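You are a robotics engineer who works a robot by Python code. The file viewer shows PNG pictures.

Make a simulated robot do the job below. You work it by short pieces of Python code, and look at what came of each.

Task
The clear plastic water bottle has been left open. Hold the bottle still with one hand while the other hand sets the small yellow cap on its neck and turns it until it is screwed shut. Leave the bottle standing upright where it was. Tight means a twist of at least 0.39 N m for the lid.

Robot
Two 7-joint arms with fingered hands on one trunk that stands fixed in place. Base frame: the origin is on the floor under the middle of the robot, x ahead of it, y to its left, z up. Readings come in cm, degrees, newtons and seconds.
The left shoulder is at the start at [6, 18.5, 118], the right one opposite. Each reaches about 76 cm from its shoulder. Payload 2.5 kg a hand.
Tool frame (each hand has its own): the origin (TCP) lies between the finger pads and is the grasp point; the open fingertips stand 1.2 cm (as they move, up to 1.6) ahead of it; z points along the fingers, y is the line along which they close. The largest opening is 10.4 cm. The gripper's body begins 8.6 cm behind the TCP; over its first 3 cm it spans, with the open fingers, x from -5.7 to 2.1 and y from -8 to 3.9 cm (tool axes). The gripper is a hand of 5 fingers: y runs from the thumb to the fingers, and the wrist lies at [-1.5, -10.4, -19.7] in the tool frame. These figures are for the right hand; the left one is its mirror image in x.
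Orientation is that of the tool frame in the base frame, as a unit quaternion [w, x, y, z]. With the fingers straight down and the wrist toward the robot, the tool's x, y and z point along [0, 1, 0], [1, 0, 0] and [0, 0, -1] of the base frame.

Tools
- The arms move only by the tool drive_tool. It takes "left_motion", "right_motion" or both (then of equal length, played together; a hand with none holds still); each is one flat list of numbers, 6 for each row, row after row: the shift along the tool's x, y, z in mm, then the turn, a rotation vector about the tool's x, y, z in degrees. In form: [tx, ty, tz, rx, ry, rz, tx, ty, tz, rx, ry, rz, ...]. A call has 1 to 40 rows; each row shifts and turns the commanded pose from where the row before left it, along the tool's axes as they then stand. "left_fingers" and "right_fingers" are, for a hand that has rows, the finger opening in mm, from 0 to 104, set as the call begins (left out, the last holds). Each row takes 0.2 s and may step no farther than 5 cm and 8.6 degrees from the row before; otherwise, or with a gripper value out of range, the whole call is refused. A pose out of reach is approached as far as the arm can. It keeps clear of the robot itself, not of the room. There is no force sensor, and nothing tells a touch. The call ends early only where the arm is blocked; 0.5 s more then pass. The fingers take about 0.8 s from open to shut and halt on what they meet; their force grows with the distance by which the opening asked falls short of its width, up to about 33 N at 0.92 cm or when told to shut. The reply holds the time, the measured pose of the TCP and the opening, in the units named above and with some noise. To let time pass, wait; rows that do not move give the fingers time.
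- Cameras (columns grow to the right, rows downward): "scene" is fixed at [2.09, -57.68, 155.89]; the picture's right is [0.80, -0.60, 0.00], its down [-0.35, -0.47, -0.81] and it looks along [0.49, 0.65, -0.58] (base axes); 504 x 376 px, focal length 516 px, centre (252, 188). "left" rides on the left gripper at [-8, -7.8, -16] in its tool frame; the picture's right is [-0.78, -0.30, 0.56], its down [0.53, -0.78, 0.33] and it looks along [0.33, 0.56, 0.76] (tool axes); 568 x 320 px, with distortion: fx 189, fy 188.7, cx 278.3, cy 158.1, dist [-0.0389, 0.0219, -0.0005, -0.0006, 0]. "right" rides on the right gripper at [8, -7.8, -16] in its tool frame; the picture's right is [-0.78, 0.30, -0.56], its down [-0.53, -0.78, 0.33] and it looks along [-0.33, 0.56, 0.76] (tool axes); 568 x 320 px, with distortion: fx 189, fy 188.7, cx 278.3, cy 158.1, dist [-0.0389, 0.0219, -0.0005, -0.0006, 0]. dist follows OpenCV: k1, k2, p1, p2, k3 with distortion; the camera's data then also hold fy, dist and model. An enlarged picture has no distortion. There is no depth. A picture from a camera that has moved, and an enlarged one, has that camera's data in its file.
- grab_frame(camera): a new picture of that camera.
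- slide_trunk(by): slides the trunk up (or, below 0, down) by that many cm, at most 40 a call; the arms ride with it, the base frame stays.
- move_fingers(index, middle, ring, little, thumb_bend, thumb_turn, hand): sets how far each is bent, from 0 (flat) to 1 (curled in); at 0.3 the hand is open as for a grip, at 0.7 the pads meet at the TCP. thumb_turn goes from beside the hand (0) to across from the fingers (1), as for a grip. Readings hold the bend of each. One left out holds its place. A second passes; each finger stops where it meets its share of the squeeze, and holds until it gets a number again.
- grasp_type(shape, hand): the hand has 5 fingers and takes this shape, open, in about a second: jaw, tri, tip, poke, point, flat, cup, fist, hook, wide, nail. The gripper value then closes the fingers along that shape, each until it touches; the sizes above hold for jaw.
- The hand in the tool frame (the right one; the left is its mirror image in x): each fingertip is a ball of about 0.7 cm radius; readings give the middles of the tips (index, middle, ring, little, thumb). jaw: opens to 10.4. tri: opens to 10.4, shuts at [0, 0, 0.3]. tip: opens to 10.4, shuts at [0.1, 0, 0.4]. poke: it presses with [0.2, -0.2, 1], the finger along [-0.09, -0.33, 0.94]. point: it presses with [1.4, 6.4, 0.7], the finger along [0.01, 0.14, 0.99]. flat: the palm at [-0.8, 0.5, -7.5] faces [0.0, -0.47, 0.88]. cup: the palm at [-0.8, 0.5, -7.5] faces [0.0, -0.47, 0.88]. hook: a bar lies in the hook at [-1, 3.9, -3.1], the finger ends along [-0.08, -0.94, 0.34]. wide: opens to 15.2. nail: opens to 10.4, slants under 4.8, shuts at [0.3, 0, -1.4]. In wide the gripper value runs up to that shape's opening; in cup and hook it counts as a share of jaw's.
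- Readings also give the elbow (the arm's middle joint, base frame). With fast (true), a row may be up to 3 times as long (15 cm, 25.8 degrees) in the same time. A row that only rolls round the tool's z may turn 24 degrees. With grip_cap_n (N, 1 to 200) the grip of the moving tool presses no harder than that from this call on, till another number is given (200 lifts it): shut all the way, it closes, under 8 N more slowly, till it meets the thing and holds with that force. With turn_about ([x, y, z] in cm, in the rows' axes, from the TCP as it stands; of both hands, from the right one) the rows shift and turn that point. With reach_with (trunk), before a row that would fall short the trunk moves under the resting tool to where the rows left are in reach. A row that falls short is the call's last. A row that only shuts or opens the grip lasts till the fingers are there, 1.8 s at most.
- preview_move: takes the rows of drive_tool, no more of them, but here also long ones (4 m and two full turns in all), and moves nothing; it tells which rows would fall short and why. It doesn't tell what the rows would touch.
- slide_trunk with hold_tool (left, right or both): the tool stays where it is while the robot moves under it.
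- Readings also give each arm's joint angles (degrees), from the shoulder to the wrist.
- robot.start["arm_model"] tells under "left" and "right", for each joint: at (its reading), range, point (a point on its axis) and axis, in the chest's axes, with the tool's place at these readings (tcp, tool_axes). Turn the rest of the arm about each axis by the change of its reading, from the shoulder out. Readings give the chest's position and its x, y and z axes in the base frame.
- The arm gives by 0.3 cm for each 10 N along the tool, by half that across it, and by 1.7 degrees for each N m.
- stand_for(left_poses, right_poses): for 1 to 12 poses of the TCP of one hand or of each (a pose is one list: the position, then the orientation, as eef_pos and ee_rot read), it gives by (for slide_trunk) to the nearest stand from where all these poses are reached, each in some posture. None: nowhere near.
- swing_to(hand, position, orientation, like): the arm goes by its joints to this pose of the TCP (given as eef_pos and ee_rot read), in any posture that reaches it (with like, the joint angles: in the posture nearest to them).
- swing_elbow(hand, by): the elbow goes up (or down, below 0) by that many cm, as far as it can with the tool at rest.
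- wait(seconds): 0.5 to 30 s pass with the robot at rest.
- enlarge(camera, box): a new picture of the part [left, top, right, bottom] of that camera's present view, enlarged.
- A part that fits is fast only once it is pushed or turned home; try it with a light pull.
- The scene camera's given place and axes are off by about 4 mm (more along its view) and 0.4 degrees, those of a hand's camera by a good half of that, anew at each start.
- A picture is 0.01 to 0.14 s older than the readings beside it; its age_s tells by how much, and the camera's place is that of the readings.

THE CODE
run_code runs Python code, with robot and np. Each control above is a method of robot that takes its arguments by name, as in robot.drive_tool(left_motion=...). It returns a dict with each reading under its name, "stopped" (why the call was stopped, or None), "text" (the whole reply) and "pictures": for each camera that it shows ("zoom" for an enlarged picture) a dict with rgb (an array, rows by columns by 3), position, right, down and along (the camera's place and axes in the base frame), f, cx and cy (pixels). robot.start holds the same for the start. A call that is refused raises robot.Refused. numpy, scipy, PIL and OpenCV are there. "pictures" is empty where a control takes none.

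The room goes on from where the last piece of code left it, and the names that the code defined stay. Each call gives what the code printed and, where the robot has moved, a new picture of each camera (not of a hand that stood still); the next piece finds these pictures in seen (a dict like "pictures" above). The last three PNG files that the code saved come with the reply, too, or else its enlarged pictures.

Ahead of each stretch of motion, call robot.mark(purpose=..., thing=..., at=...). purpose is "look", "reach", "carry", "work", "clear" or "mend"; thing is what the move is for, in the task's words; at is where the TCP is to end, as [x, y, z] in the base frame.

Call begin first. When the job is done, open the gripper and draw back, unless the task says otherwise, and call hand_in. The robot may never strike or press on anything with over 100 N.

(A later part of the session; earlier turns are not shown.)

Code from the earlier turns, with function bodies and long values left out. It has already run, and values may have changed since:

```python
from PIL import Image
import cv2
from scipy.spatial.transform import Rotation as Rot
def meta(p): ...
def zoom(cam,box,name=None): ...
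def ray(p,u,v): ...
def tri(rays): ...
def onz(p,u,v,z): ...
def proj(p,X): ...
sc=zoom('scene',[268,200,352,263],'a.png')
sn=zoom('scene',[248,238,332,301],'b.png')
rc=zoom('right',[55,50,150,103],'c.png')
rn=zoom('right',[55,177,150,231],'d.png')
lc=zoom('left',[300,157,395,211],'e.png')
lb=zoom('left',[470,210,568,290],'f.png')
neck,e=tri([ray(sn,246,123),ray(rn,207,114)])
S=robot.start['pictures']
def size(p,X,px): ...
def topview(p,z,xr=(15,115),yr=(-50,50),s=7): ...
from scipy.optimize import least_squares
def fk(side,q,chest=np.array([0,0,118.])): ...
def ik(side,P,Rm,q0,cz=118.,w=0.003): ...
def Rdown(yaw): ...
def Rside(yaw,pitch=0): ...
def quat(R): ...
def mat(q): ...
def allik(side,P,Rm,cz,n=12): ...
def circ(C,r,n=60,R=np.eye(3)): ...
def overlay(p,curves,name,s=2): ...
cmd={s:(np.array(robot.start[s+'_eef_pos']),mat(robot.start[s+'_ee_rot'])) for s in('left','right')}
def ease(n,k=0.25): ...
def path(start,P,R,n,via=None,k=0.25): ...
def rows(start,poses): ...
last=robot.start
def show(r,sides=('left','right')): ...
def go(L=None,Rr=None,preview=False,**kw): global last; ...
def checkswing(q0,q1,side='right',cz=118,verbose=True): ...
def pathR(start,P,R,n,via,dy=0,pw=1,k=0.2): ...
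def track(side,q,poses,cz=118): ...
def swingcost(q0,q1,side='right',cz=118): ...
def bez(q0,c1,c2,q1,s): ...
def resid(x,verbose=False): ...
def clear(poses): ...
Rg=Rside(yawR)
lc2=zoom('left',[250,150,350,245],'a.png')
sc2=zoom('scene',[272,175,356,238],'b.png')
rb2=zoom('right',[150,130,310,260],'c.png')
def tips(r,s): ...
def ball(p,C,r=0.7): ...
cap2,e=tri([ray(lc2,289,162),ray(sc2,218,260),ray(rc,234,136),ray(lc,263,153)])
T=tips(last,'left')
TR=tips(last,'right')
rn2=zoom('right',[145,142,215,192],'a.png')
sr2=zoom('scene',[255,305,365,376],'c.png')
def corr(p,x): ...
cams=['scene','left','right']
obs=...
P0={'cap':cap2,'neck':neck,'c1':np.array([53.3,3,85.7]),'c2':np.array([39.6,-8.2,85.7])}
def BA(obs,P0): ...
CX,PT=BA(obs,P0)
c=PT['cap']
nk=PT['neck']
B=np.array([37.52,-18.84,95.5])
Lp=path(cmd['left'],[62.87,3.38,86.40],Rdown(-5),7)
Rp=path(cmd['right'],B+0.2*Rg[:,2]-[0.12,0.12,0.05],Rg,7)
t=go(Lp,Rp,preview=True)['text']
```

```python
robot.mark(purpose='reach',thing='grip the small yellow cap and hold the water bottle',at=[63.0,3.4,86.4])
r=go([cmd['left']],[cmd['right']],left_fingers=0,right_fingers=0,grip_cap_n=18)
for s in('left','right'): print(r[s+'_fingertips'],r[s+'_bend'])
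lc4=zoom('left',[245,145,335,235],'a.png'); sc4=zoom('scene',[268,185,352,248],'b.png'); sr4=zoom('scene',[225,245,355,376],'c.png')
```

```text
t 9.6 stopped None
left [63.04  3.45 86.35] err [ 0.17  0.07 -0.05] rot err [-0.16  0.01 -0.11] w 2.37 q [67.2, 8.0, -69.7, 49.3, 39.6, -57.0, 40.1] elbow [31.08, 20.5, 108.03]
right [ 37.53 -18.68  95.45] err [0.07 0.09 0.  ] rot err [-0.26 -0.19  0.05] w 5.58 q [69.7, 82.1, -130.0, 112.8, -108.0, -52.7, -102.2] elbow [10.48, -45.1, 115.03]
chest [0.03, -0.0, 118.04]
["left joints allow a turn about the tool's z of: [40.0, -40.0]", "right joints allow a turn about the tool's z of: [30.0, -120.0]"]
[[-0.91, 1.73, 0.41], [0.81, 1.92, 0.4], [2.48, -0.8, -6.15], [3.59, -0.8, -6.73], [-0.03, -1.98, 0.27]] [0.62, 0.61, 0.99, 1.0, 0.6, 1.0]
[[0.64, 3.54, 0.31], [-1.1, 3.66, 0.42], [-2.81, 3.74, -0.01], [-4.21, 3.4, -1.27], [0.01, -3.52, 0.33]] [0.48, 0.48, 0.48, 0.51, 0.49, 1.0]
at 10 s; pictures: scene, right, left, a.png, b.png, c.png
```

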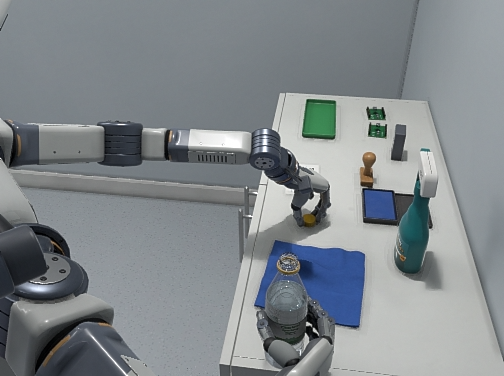

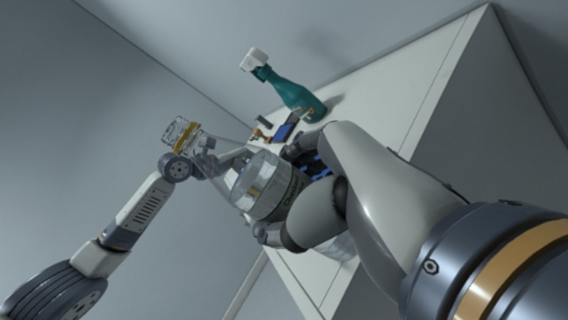

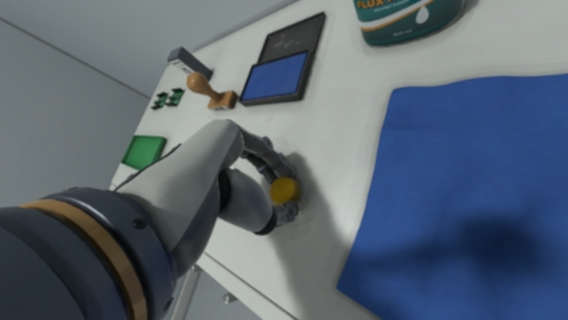

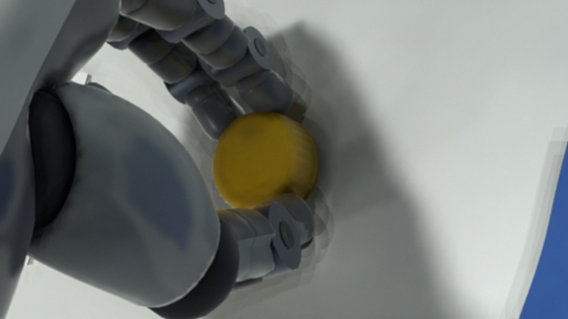

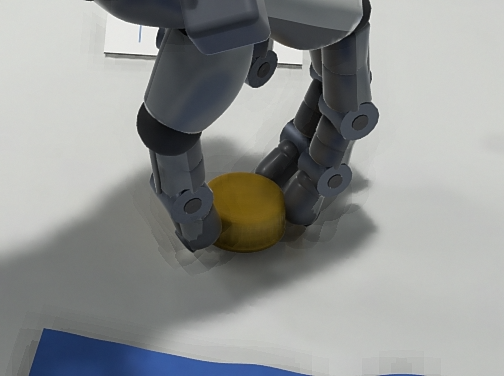

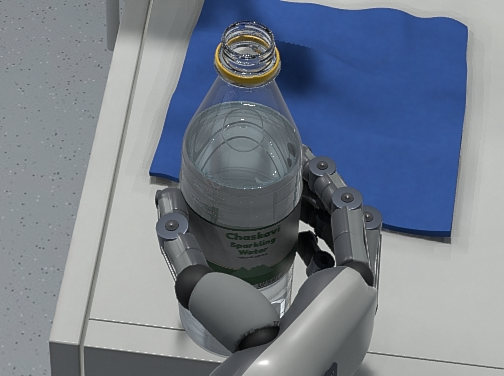

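```python
def bez3(start,c1,c2,P,R,n,k=0.25):
    P0,R0=start; s=ease(n,k); rv=Rot.from_matrix(R0.T@R).as_rotvec()
    ps=bez(P0,np.array(c1,float),np.array(c2,float),np.array(P,float),s)
    return [(p,R0@Rot.from_rotvec(rv*a).as_matrix()) for p,a in zip(ps,s)]
for y0 in(10,0,-5,-15):
    Lp=bez3(cmd['left'],[62,3,103],[40,-15,119],[37.4,-18.85,108.6],Rdown(y0),15)
    turn=[(np.array([37.4,-18.85,106.7]),Rdown(y0))]+[(np.array([37.4,-18.85,106.7]),Rdown(y)) for y in np.arange(y0-8,-170,-8)]
    print(y0,robot.preview_move(left_motion=rows(cmd['left'],Lp+turn))['text'].split('\n')[0])
print(np.array([p for p,_ in Lp]).round(1))
print(track('left',np.array(last['left_joint angles']),Lp).round())
```

```text
10 left hand would fall short: row 36, 37, 38 (row 36: joint 2 at its end (1 is at the shoulder); short by 0.1 cm and 8.0 degrees; no clear posture reaches the last pose from here; it does with the tool turned by [-15.0, -26.0, 0.0] degrees about the base axes; with reach_with the robot looks for a place from which the rows are in reach)
0 left hand would fall short: row 35, 36, 37 (row 35: joint 2 at its end (1 is at the shoulder); short by 0.3 cm and 9.0 degrees; no clear posture reaches the last pose from here; it does with the tool turned by [-16.0, -25.0, 0.0] degrees about the base axes; with reach_with the robot looks for a place from which the rows are in reach)
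-5 left hand would fall short: row 34, 35, 36 (row 34: joint 2 at its end (1 is at the shoulder); short by 0.1 cm and 7.0 degrees; no clear posture reaches the last pose from here; it does with the tool turned by [-15.0, -26.0, 0.0] degrees about the base axes; with reach_with the robot looks for a place from which the rows are in reach)
-15 left hand would fall short: row 33, 34, 35 (row 33: joint 2 at its end (1 is at the shoulder); short by 0.2 cm and 8.0 degrees; no clear posture reaches the last pose from here; it does with the tool turned by [-16.0, -25.0, 0.0] degrees about the base axes; with reach_with the robot looks for a place from which the rows are in reach)
[[ 62.8   3.4  87. ]
 [ 62.6   3.2  88.8]
 [ 61.9   2.7  91.7]
 [ 60.4   1.5  95.6]
 [ 58.1  -0.3  99.6]
 [ 55.4  -2.6 103.2]
 [ 52.4  -5.1 106.3]
 [ 49.2  -7.8 108.8]
 [ 46.1 -10.5 110.7]
 [ 43.2 -13.  111.7]
 [ 40.7 -15.4 111.8]
 [ 38.8 -17.2 111.1]
 [ 37.9 -18.2 109.9]
 [ 37.5 -18.7 109. ]
 [ 37.4 -18.8 108.6]]
[[  68.    9.  -70.   51.   39.  -58.   41.    0.]
 [  69.   10.  -69.   54.   40.  -61.   41.    0.]
 [  71.   11.  -68.   59.   41.  -66.   42.    0.]
 [  74.   12.  -67.   67.   43.  -73.   44.    0.]
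 [  77.   12.  -66.   73.   44.  -80.   47.    0.]
 [  80.   10.  -65.   79.   46.  -87.   50.    0.]
 [  84.    7.  -64.   83.   48.  -94.   54.    0.]
 [  87.    3.  -63.   85.   49.  -99.   58.    0.]
 [  89.   -1.  -62.   86.   50. -104.   62.    0.]
 [  91.   -6.  -62.   87.   51. -107.   66.    0.]
 [  92.  -11.  -63.   87.   51. -108.   69.    0.]
 [  91.  -14.  -64.   87.   50. -109.   72.    0.]
 [  90.  -16.  -65.   87.   50. -108.   73.    0.]
 [  89.  -16.  -67.   88.   49. -108.   74.    0.]
 [  89.  -17.  -67.   88.   49. -107.   75.    0.]]
at 10 s; pictures: scene
```

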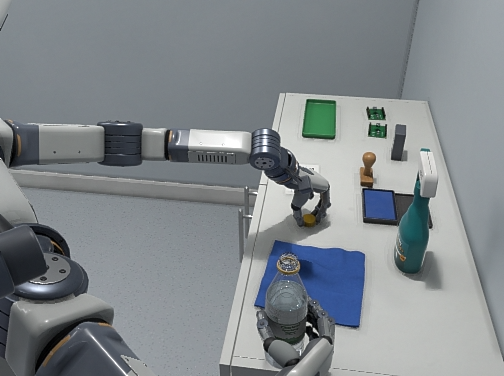

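```python
Lp=bez3(cmd['left'],[62,3,103],[40,-15,119],[37.3,-18.9,108.4],Rdown(-5),15)
robot.mark(purpose='carry',thing='small yellow cap to the bottle neck',at=[37.4,-18.85,108.4])
r=go(Lp); print(r['left_fingertips'],r['left_bend'])
lc5=zoom('left',[245,145,335,235],'a.png'); sc5=zoom('scene',[248,222,332,285],'b.png'); rc5=zoom('right',[115,75,225,175],'c.png')
```

```text
Traceback (most recent call last):
  File "code23", line 4, in <module>
    r=go(Lp); print(r['left_fingertips'],r['left_bend'])
  File "code9", line 33, in go
    r=robot.drive_tool(**a,**kw); last=r
Refused: row 6 steps farther than a row can; nothing moved
at 10 s; pictures: scene
```

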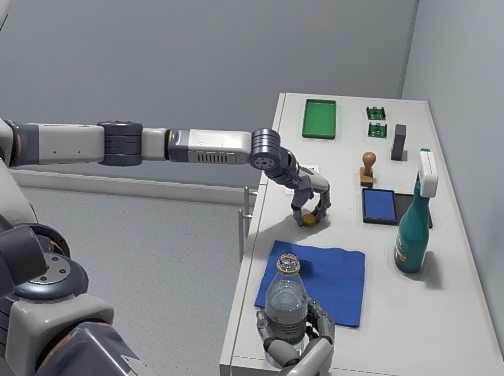

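```python
Lp=bez3(cmd['left'],[62,3,103],[40,-15,119],[37.3,-18.9,108.4],Rdown(-5),18)
robot.mark(purpose='carry',thing='small yellow cap to the bottle neck',at=[37.4,-18.85,108.4])
r=go(Lp); print(r['left_fingertips'],r['left_bend'])
lc5=zoom('left',[245,145,335,235],'a.png'); sc5=zoom('scene',[248,222,332,285],'b.png'); rc5=zoom('right',[115,75,225,175],'c.png')
```

```text
t 13.7 stopped None
left [ 37.32 -18.81 108.45] err [0.02 0.09 0.05] rot err [ 0.16 -0.01 -0.11] w 2.27 q [113.3, -15.2, -89.0, 84.2, 76.1, -90.2, 94.9] elbow [29.33, 9.15, 128.57]
right [ 37.55 -18.69  95.45] err [0.09 0.08 0.  ] rot err [-0.18 -0.03 -0.12] w 5.25 q [64.1, 81.6, -124.7, 111.8, -108.4, -53.0, -102.1] elbow [10.64, -45.18, 115.09]
chest [-0.01, -0.03, 118.6]
["left joints allow a turn about the tool's z of: [130.0, -10.0]"]
[[-0.8, 1.59, 0.39], [1.0, 1.78, 0.35], [2.47, -0.37, -6.64], [3.77, -0.49, -7.12], [-0.06, -2.05, 0.3]] [0.63, 0.62, 1.0, 1.0, 0.6, 1.0]
at 14 s; pictures: scene, right, left, a.png, b.png, c.png
```

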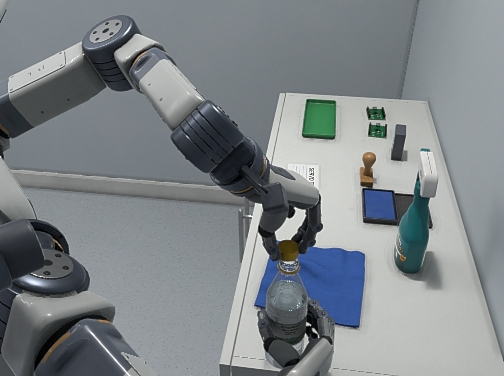

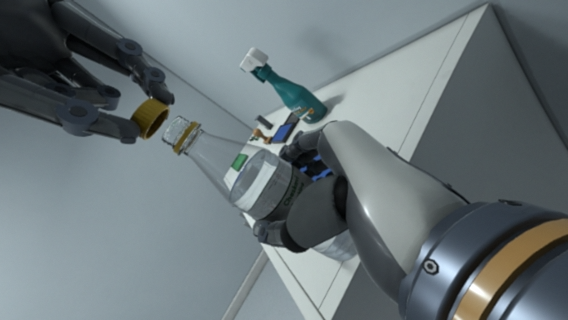

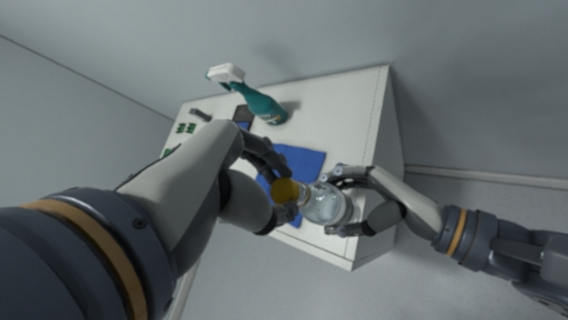

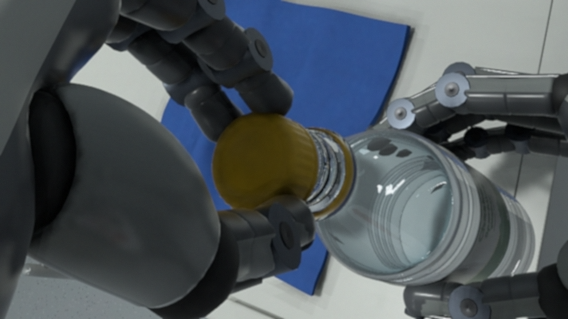

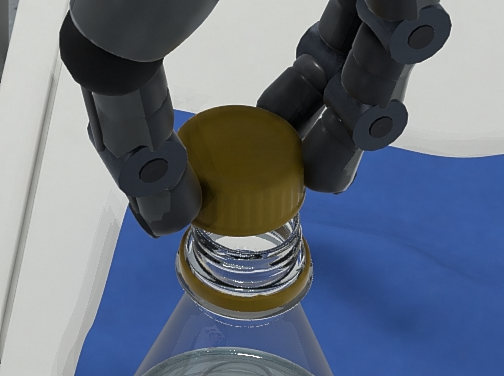

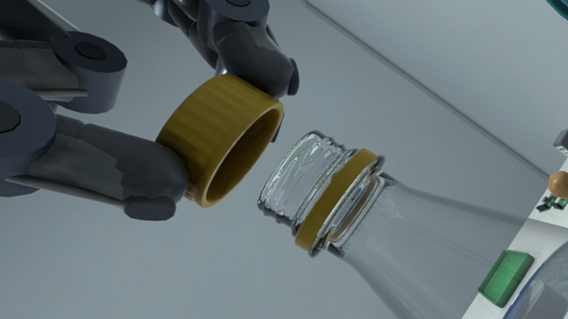

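```python
print(last['right_fingertips'],last['right_bend'])
rc5=zoom('right',[122,92,212,160]); lc5=zoom('left',[255,165,345,222]); sc5=zoom('scene',[248,228,332,291])
def up(p,name,s=2,box=None,gam=1):
    im=p['rgb']
    im=(255*(im/255.)**gam).astype('u1')
    im=cv2.resize(im,None,fx=s,fy=s,interpolation=cv2.INTER_CUBIC); Image.fromarray(im).save(name)
up(rc5,'a.png',gam=.7);up(lc5,'b.png',gam=.7);up(sc5,'c.png',gam=.7)
for p in(rc5,lc5,sc5): print(meta(p))
```

```text
[[0.64, 3.54, 0.31], [-1.15, 3.47, 0.39], [-2.72, 3.62, 0.02], [-4.22, 3.43, -1.23], [0.01, -3.52, 0.33]] [0.49, 0.48, 0.48, 0.52, 0.5, 1.0]
{'position': array([ 25.12, -31.41, 103.45]), 'right': array([ 0.11, -0.63, -0.77]), 'down': array([-0.64,  0.55, -0.54]), 'along': array([ 0.76,  0.55, -0.34]), 'f': 871.7, 'cx': 803.4, 'cy': 309.8, 'age_s': 0.042}
{'position': array([ 28.91, -26.28, 124.35]), 'right': array([-0.36, -0.75, -0.56]), 'down': array([-0.73,  0.6 , -0.33]), 'along': array([ 0.58,  0.28, -0.76]), 'f': 1045.1, 'cx': 162.3, 'cy': -38.2, 'age_s': 0.035}
{'position': array([  2.09, -57.68, 155.89]), 'right': array([ 0.8, -0.6,  0. ]), 'down': array([-0.35, -0.47, -0.81]), 'along': array([ 0.49,  0.65, -0.58]), 'f': 3082.8, 'cx': 25.2, 'cy': -238.7, 'age_s': 0.065}
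at 14 s; pictures: a.png, b.png, c.png
```

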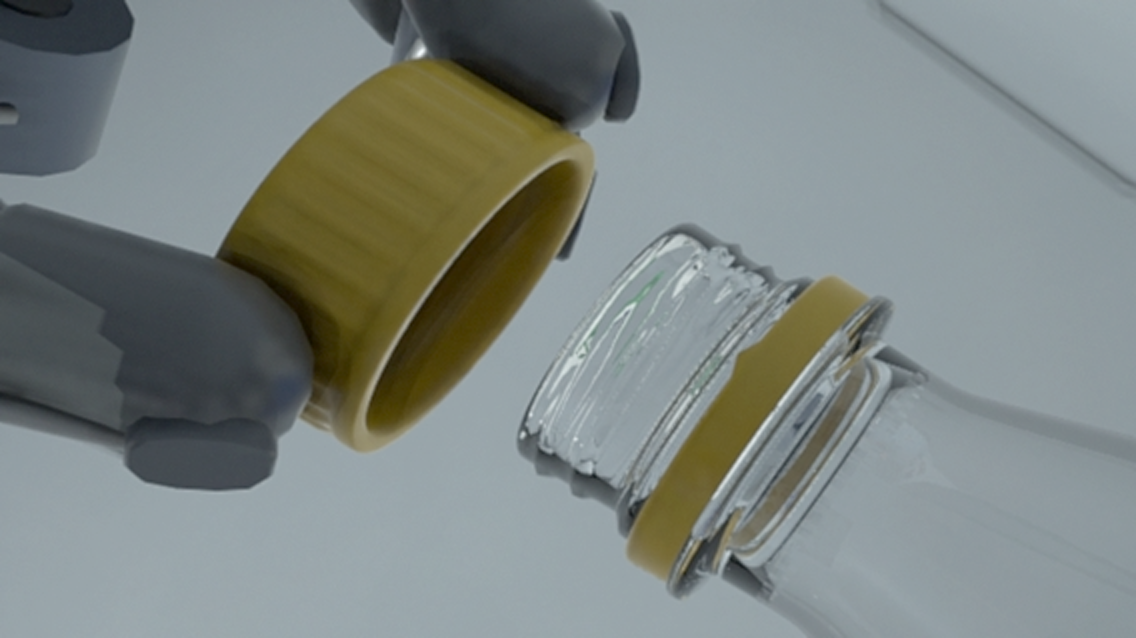

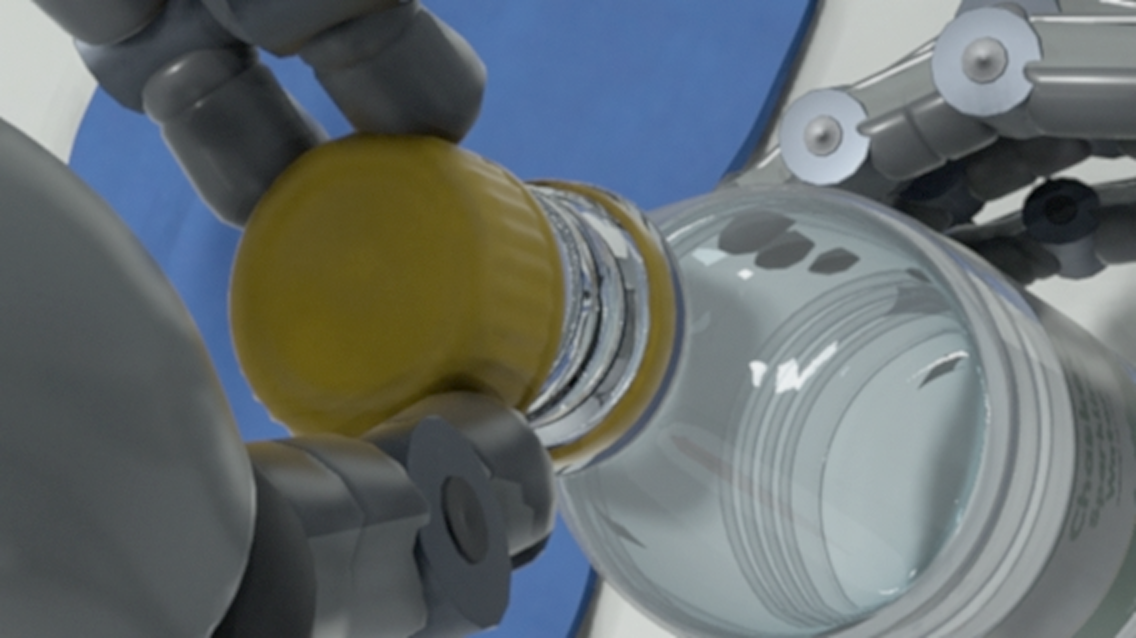

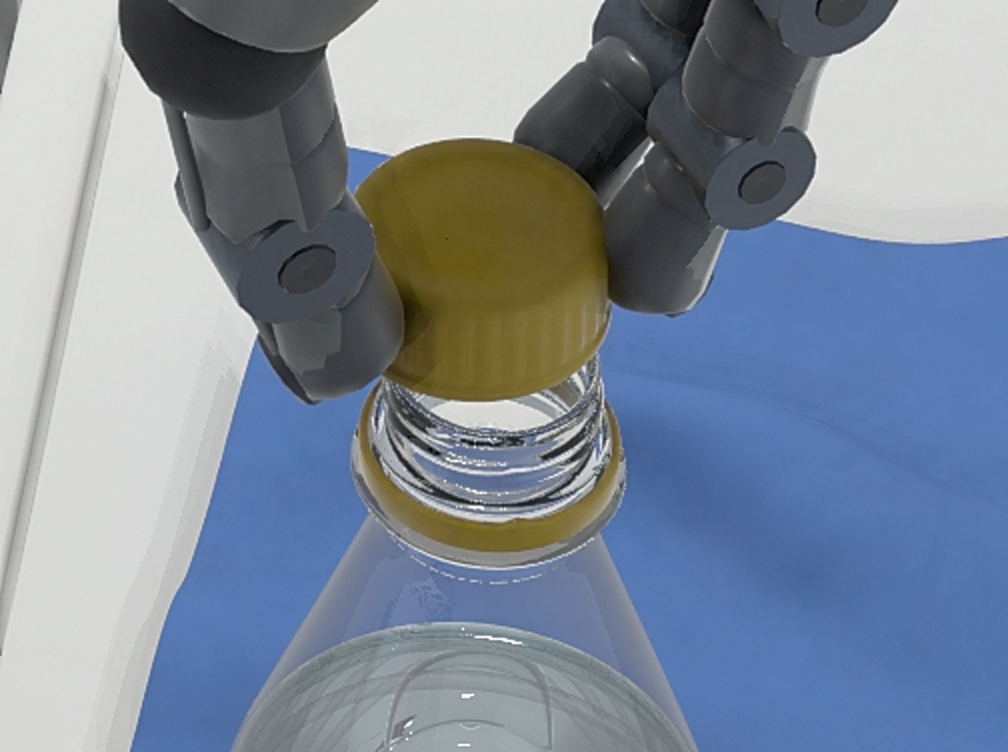

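```python
def axisR(tx,ty): return Rot.from_rotvec(np.radians([tx,ty,0])).as_matrix()
def cdist(p,C,Rm,dz,r,pts):
    X=circ(np.array(C)+Rm[:,2]*dz,r,n=361,R=Rm); uv=proj(p,X)
    pts=(np.array(pts,float)+.5)/2-.5
    a=uv[:-1];b=uv[1:];d=b-a
    out=[]
    for q in pts:
        t=np.clip(((q-a)*d).sum(1)/(d*d).sum(1),0,1); e=q-(a+t[:,None]*d); i=np.argmin((e*e).sum(1))
        out.append((d[i,0]*e[i,1]-d[i,1]*e[i,0])/np.linalg.norm(d[i]))
    return np.array(out)*np.linalg.norm(C-p['position'])/p['f']
E={'right':(rc5,{
 'cin':[(366,425),(372,395),(395,350),(425,298),(470,243),(520,190),(555,163),(572,158),(580,175),(380,433)],
 'cbot':[(594,155),(590,190),(560,250),(520,312),(470,372),(420,420),(385,445),(362,450)],
 'ctop':[(218,255),(250,200),(290,148),(340,100),(390,68)],
 'mouth':[(518,440),(528,405),(560,350),(600,295),(640,255),(680,225)],
 'rtop':[(628,545),(650,497),(690,432),(730,375),(780,320),(820,280)],
 'rbot':[(668,578),(690,530),(730,465),(780,400),(830,340),(868,298)],
 'fl':[(675,596),(892,305)]}),
 'left':(lc5,{'ctop':[(230,300),(238,245),(265,190),(310,150),(350,135),(240,370)],
 'cbot':[(530,190),(553,230),(563,280),(558,340),(540,390),(525,410)],
 'rbot':[(640,215),(665,260),(675,310),(665,365),(635,420),(590,455)],
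 'fl':[(660,230),(683,280),(686,330),(665,390),(625,442),(580,470)]}),
 'scene':(sc5,{'ctop':[(358,190),(390,160),(430,143),(475,138),(520,145),(570,168),(600,200)],
 'cbot':[(385,375),(420,392),(480,401),(540,392),(580,370),(605,340)],
 'rbot':[(362,470),(385,512),(430,540),(490,552),(550,543),(595,515),(618,475)],
 'fl':[(351,460),(365,505),(410,548),(490,569),(570,550),(615,510),(627,470)]})}
g0=np.array([1.35,1.53,1.2,1.48,1.22,-1.1,1.53,-1.48,-1.6,1.65])
def geo(g): return {'cin':(0,0,g[0]),'cbot':(0,0.03,g[1]),'ctop':(0,g[2],g[3]),'mouth':(1,0,g[4]),'rtop':(1,g[5],g[6]),'rbot':(1,g[7],g[6]),'fl':(1,g[8],g[9])}
def fit(E,x0,gfix=None):
    def un(x):
        return [(x[0:3],axisR(*x[3:5])),(x[5:8],axisR(*x[8:10]))],geo(x[10:20] if gfix is None else gfix)
    def cam(c,p,x):
        d=np.zeros(6); d[:2]=x[20+2*cams.index(c):][:2]; return corr(p,CX[c]+d)
    def f(x):
        O,G=un(x); out=list((x[10:20]-g0)/.1)+list(x[20:]/.06)+list(x[8:10]/1.)+list(x[3:5]/10)
        for c,(p,D) in E.items():
            q=cam(c,p,x)
            for k,pts in D.items():
                o,dz,r_=G[k]; out+=list(cdist(q,O[o][0],O[o][1],dz,r_,pts)/0.025)
        return np.array(out)
    s=least_squares(f,x0,loss='soft_l1'); x=s.x; sd=np.sqrt(np.diag(np.linalg.inv(s.jac.T@s.jac)))
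    print('cap bottom',x[:3],'tilt',x[3:5],sd[3:5],'\nmouth',x[5:8],'tilt',x[8:10],sd[8:10],'\ncap-mouth',x[:3]-x[5:8],'\ng',x[10:20],'cam',x[20:],'rms',s.fun[20:].std())
    O,G=un(x)
    for (c,(p,D)),nm in zip(E.items(),('a.png','b.png','c.png')):
        overlay(cam(c,p,x),[(circ(O[o][0]+O[o][1][:,2]*dz,r_,R=O[o][1]),(255,0,0) if o==0 else (0,255,0)) for k,(o,dz,r_) in G.items()],nm)
    return x
X5=fit(E,np.r_[37.4,-18.8,107.3,0,0,37.52,-18.84,106.2,0,0,g0,np.zeros(6)])
```

```text
cap bottom [ 37.35 -18.72 107.14] tilt [-0.1  -0.57] [0.31 0.31] 
mouth [ 37.6  -18.88 106.24] tilt [-0.05  0.53] [0.56 0.53] 
cap-mouth [-0.25  0.15  0.91] 
g [ 1.39  1.57  1.25  1.43  1.18 -1.16  1.52 -1.54 -1.67  1.6 ] cam [ 0.05  0.03 -0.11  0.1   0.08 -0.02] rms 0.6858898969485786
at 14 s; pictures: a.png, b.png, c.png
```

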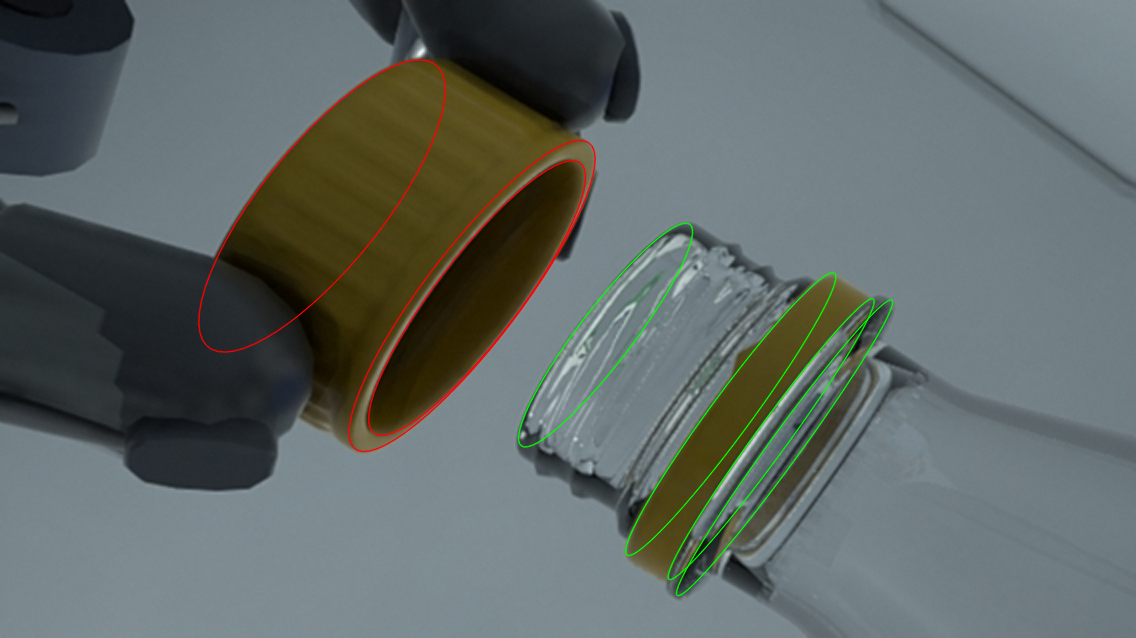

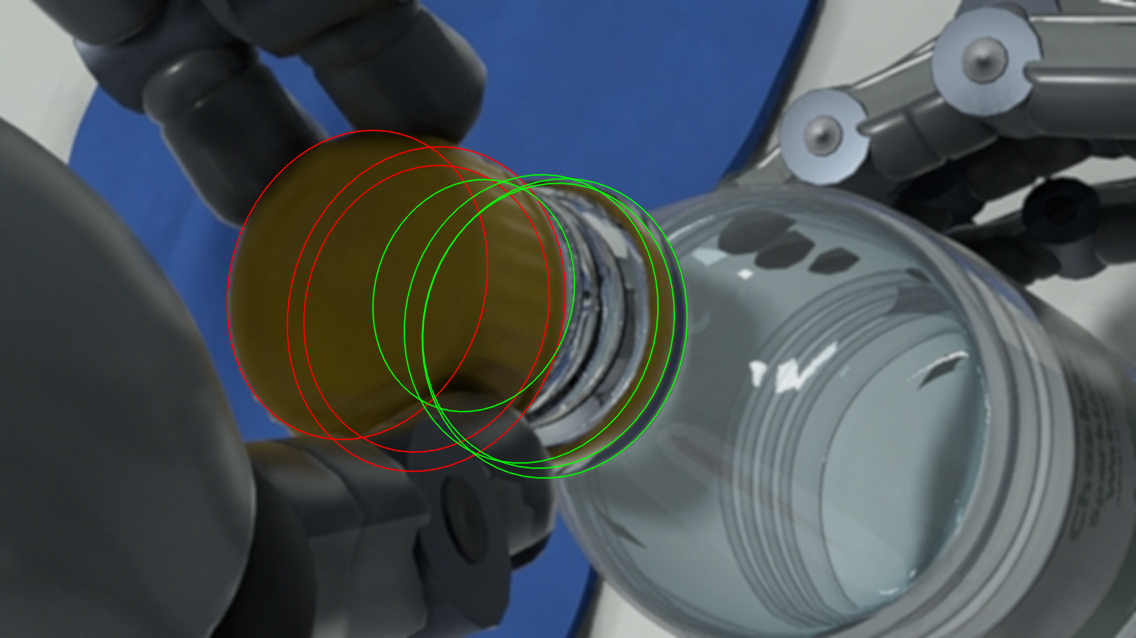

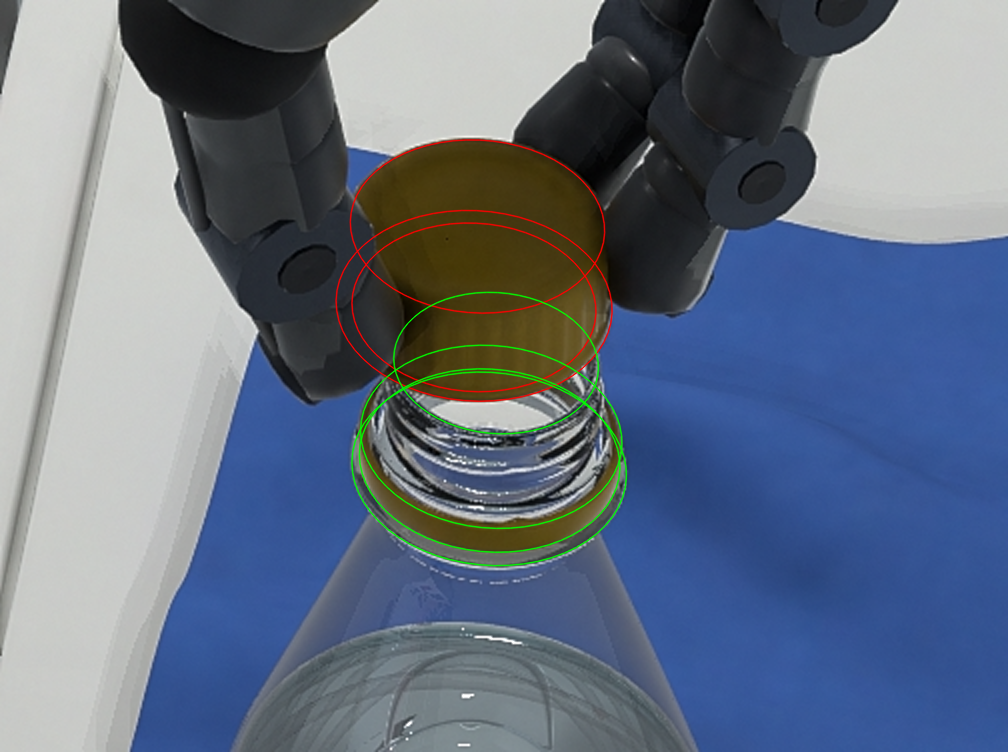

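```python
P=cmd['left'][0].copy(); R=cmd['left'][1]
P1=P+[0.24,-0.15,0]
Lp=[(P+[0.14,-0.09,-0.12],R),(P1+[0,0,-0.35],R),(P1+[0,0,-0.65],R),(P1+[0,0,-0.95],R),(P1+[0,0,-1.2],R),(P1+[0,0,-1.4],R)]
robot.mark(purpose='carry',thing='set the small yellow cap on the bottle neck',at=[float(v) for v in Lp[-1][0]])
r=go(Lp); print(r['left_fingertips'],r['left_bend'])
def look(extra=None):
    a=zoom('right',[122,92,212,160]); b=zoom('left',[255,165,345,222]); c=zoom('scene',[248,228,332,291])
    up(a,'a.png',gam=.7);up(b,'b.png',gam=.7);up(c,'c.png',gam=.7); return a,b,c
V6=look()
```

```text
t 15.2 stopped None
left [ 37.6  -19.05 107.08] err [0.06 0.   0.08] rot err [0.08 0.08 0.06] w 2.27 q [111.7, -15.7, -90.5, 84.1, 74.7, -89.1, 95.5] elbow [30.08, 9.48, 127.71]
right [ 37.56 -18.71  95.46] err [0.1  0.06 0.01] rot err [-0.08 -0.16 -0.12] w 5.25 q [64.0, 81.5, -124.7, 111.7, -108.4, -53.1, -102.1] elbow [10.64, -45.18, 115.09]
chest [-0.01, -0.04, 118.6]
["left joints allow a turn about the tool's z of: [130.0, -10.0]"]
[[-0.8, 1.59, 0.39], [1.0, 1.78, 0.35], [2.47, -0.37, -6.64], [3.77, -0.49, -7.12], [-0.06, -2.05, 0.3]] [0.63, 0.62, 1.0, 1.0, 0.6, 1.0]
at 15 s; pictures: scene, left, a.png, b.png, c.png
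```

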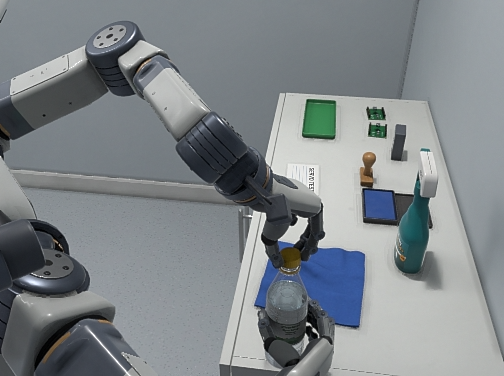

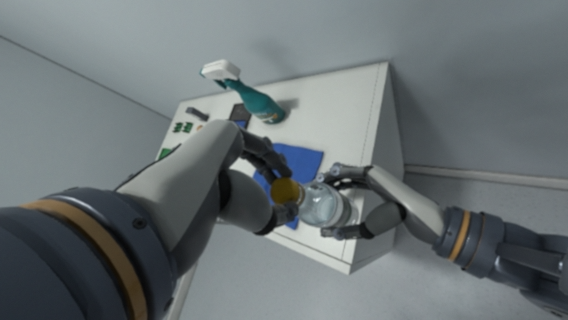

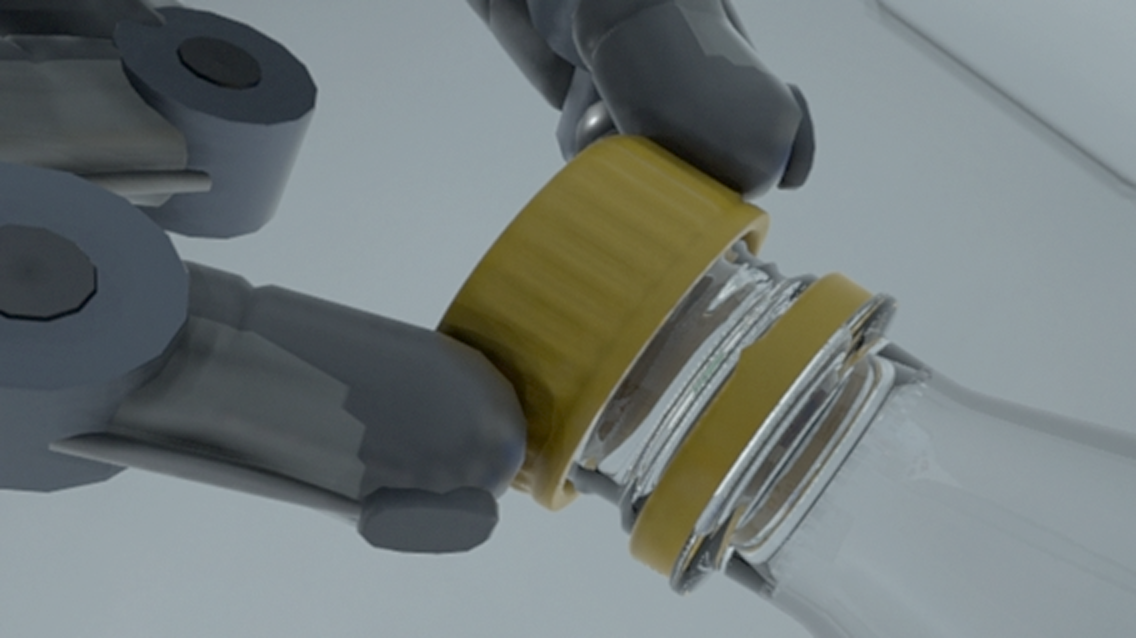

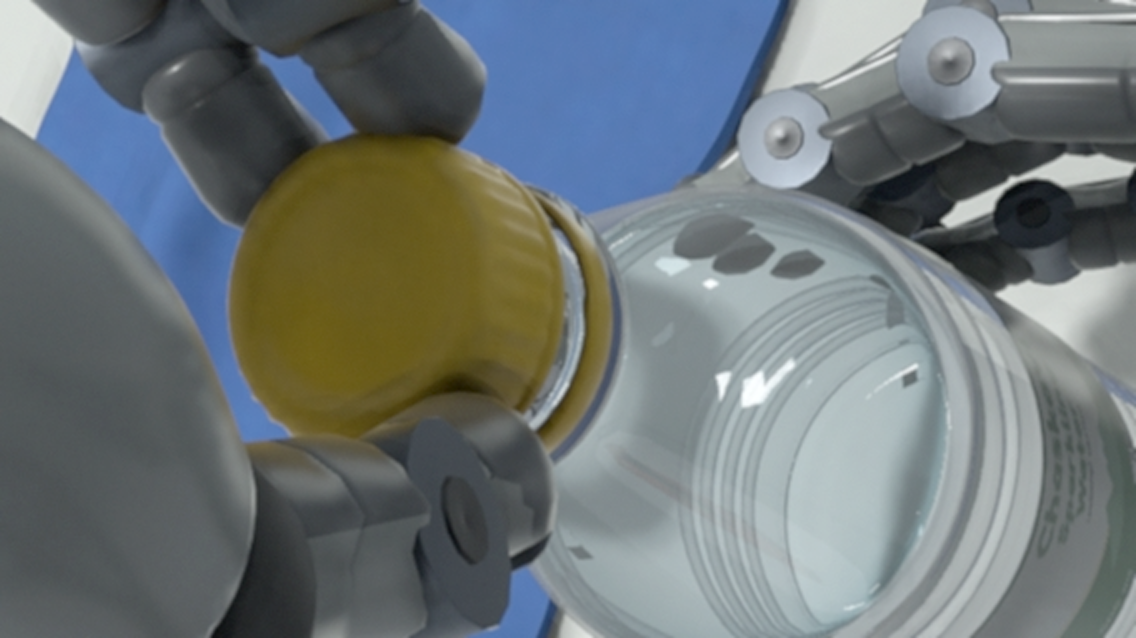

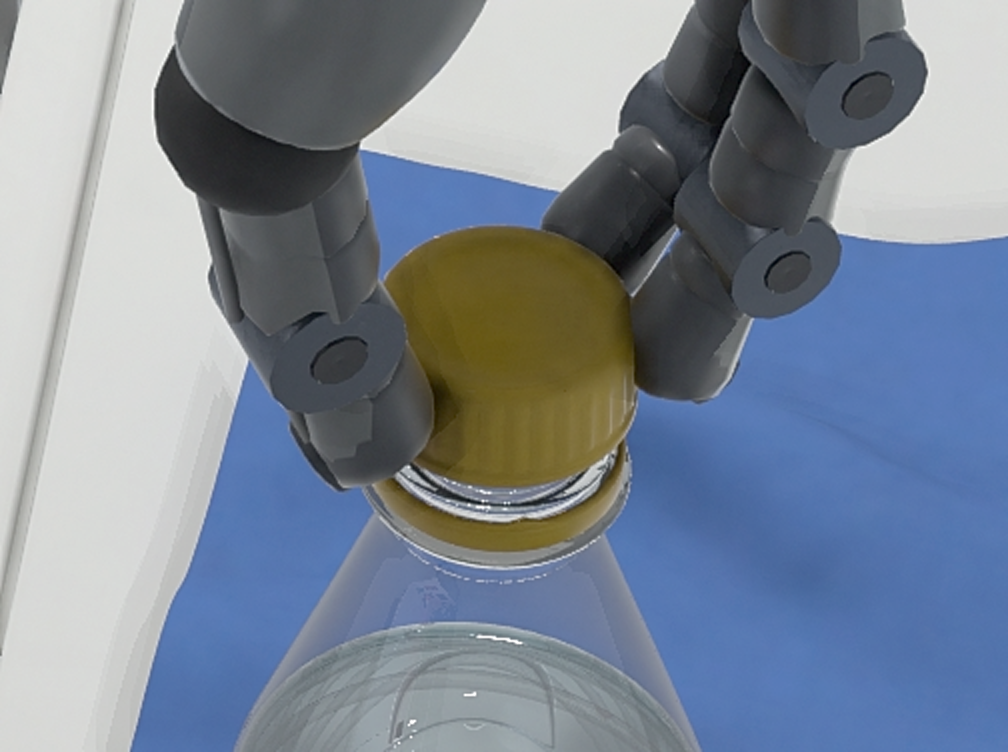

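```python
P=cmd['left'][0].copy()
Lp=[(P+[-0.02,0.02,-0.2],R),(P+[-0.03,0.02,-0.42],R)]
robot.mark(purpose='carry',thing='set the small yellow cap on the bottle neck',at=[float(v) for v in Lp[-1][0]])
r=go(Lp); print(r['left_fingertips'],r['left_bend'])
V7=look()
```

```text
t 16.0 stopped None
left [ 37.64 -19.07 106.78] err [ 0.13 -0.04  0.2 ] rot err [-0.16  0.01  0.06] w 2.32 q [111.3, -15.5, -90.8, 84.7, 74.2, -88.9, 96.2] elbow [30.14, 9.22, 127.6]
right [ 37.54 -18.7   95.46] err [0.08 0.07 0.01] rot err [-0.31 -0.12 -0.12] w 5.25 q [64.0, 81.5, -124.7, 111.7, -108.4, -53.1, -102.1] elbow [10.64, -45.18, 115.09]
chest [-0.04, -0.02, 118.61]
["left joints allow a turn about the tool's z of: [130.0, -10.0]"]
[[-0.8, 1.59, 0.39], [1.0, 1.78, 0.35], [2.47, -0.37, -6.64], [3.77, -0.49, -7.12], [-0.06, -2.05, 0.3]] [0.63, 0.62, 1.0, 1.0, 0.6, 1.0]
at 16 s; pictures: scene, a.png, b.png, c.png
```

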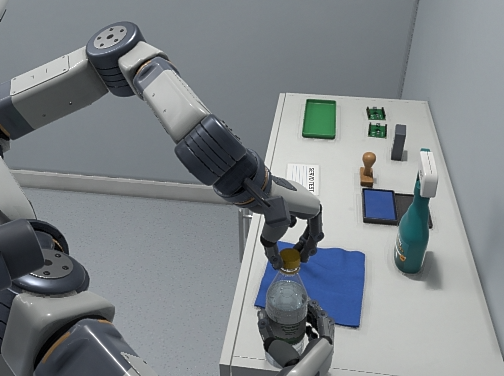

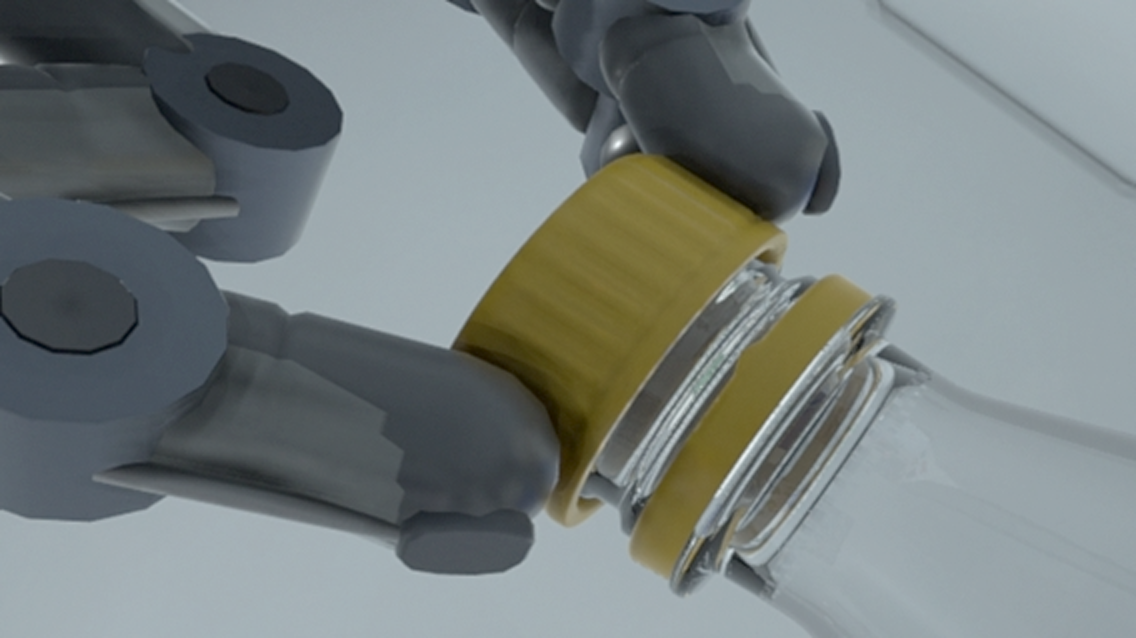

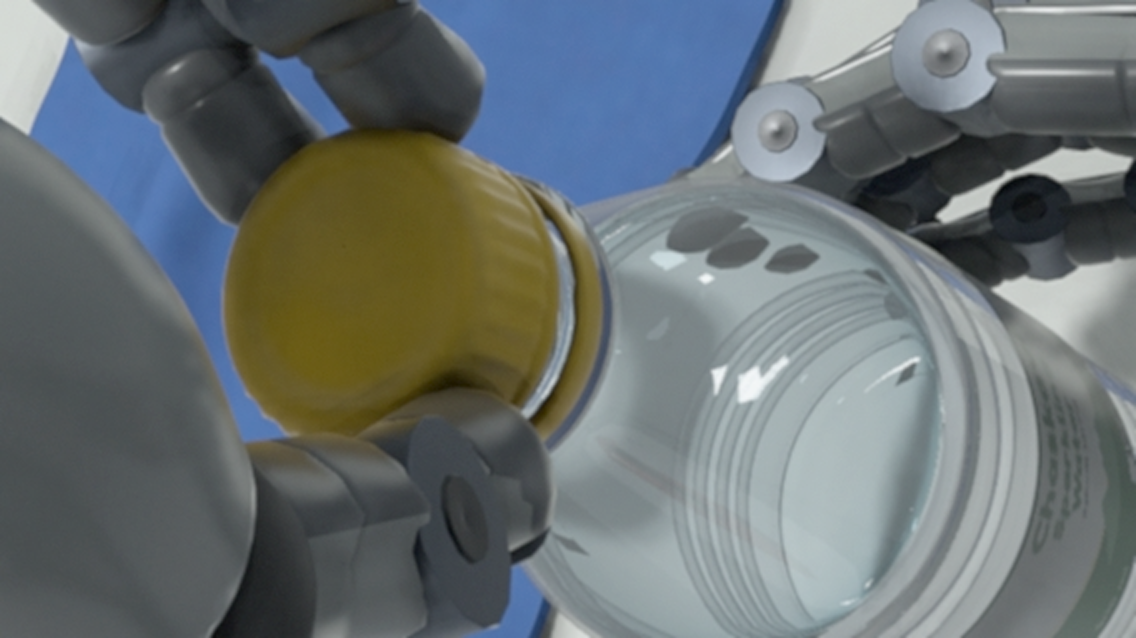

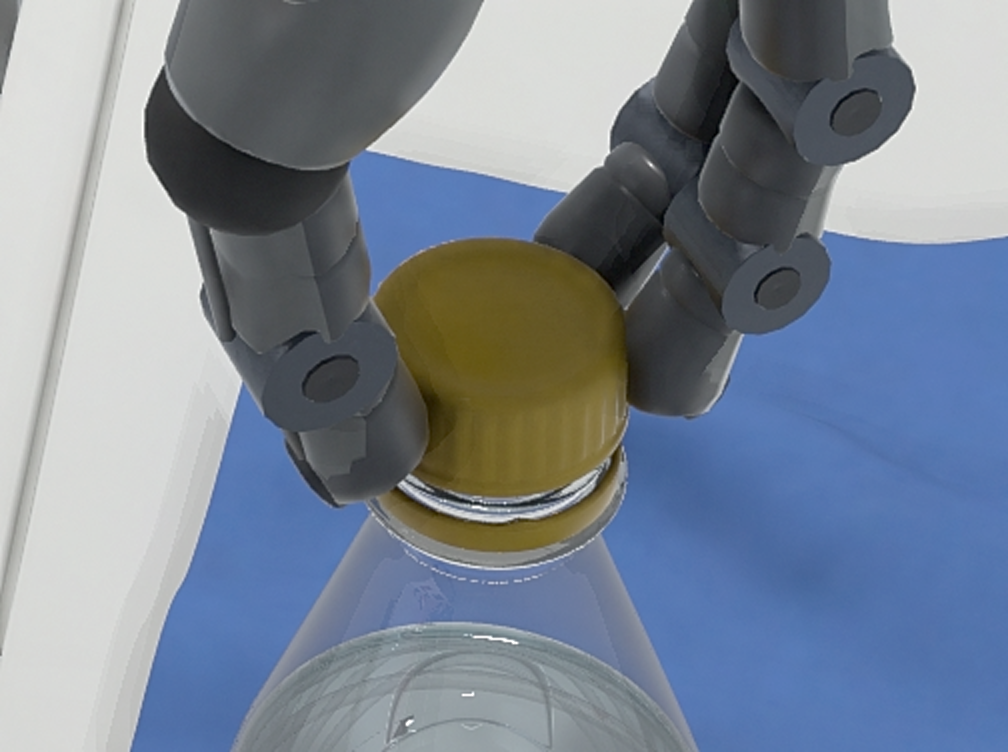

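```python
off=np.array([0.06,0.02,0])
A=cmd['left'][0]+cmd['left'][1]@off
def stroke(y0,y1,z0,z1,step=8.4,k=0.12):
    n=int(np.ceil(abs(y1-y0)/step/(1-k)))
    return [(np.r_[A[:2],z0+(z1-z0)*a]-Rdown(y0+(y1-y0)*a)@off,Rdown(y0+(y1-y0)*a)) for a in ease(n,k)]
Lp=stroke(-5,-137,A[2],A[2]-0.08)
t=go(Lp,preview=True)['text']
if t.startswith('every row'):
    robot.mark(purpose='work',thing='screw the small yellow cap clockwise',at=[float(v) for v in Lp[-1][0]])
    r=go(Lp); print(r['left_fingertips'],r['left_bend'])
    V8=look()
```

```text
every row is in reach
left fingertips at the last pose, as now bent (base frame): [[35.8, -19.3, 106.0], [36.8, -20.8, 106.1], [39.5, -20.5, 113.0], [40.4, -21.3, 113.5], [39.1, -17.5, 106.1]]
t 19.9 stopped None
left [ 37.48 -18.81 106.59] err [-0.03  0.1   0.09] rot err [-0.01  0.26  0.23] w 2.12 q [98.0, -19.6, -81.0, 36.7, 125.9, -91.8, -76.0] elbow [30.43, 7.48, 122.13]
right [ 37.48 -18.75  95.4 ] err [ 0.02  0.02 -0.05] rot err [-0.33 -0.24 -0.24] w 5.3 q [64.5, 82.4, -124.5, 112.5, -108.6, -52.3, -102.0] elbow [9.97, -44.73, 114.76]
chest [0.03, -0.04, 118.14]
["left joints allow a turn about the tool's z of: [0.0, -110.0]"]
[[-0.8, 1.59, 0.39], [1.0, 1.78, 0.35], [2.47, -0.37, -6.64], [3.77, -0.49, -7.12], [-0.14, -2.1, 0.34]] [0.63, 0.62, 1.0, 1.0, 0.6, 1.0]
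at 20 s; pictures: scene, left, a.png, b.png, c.png
```

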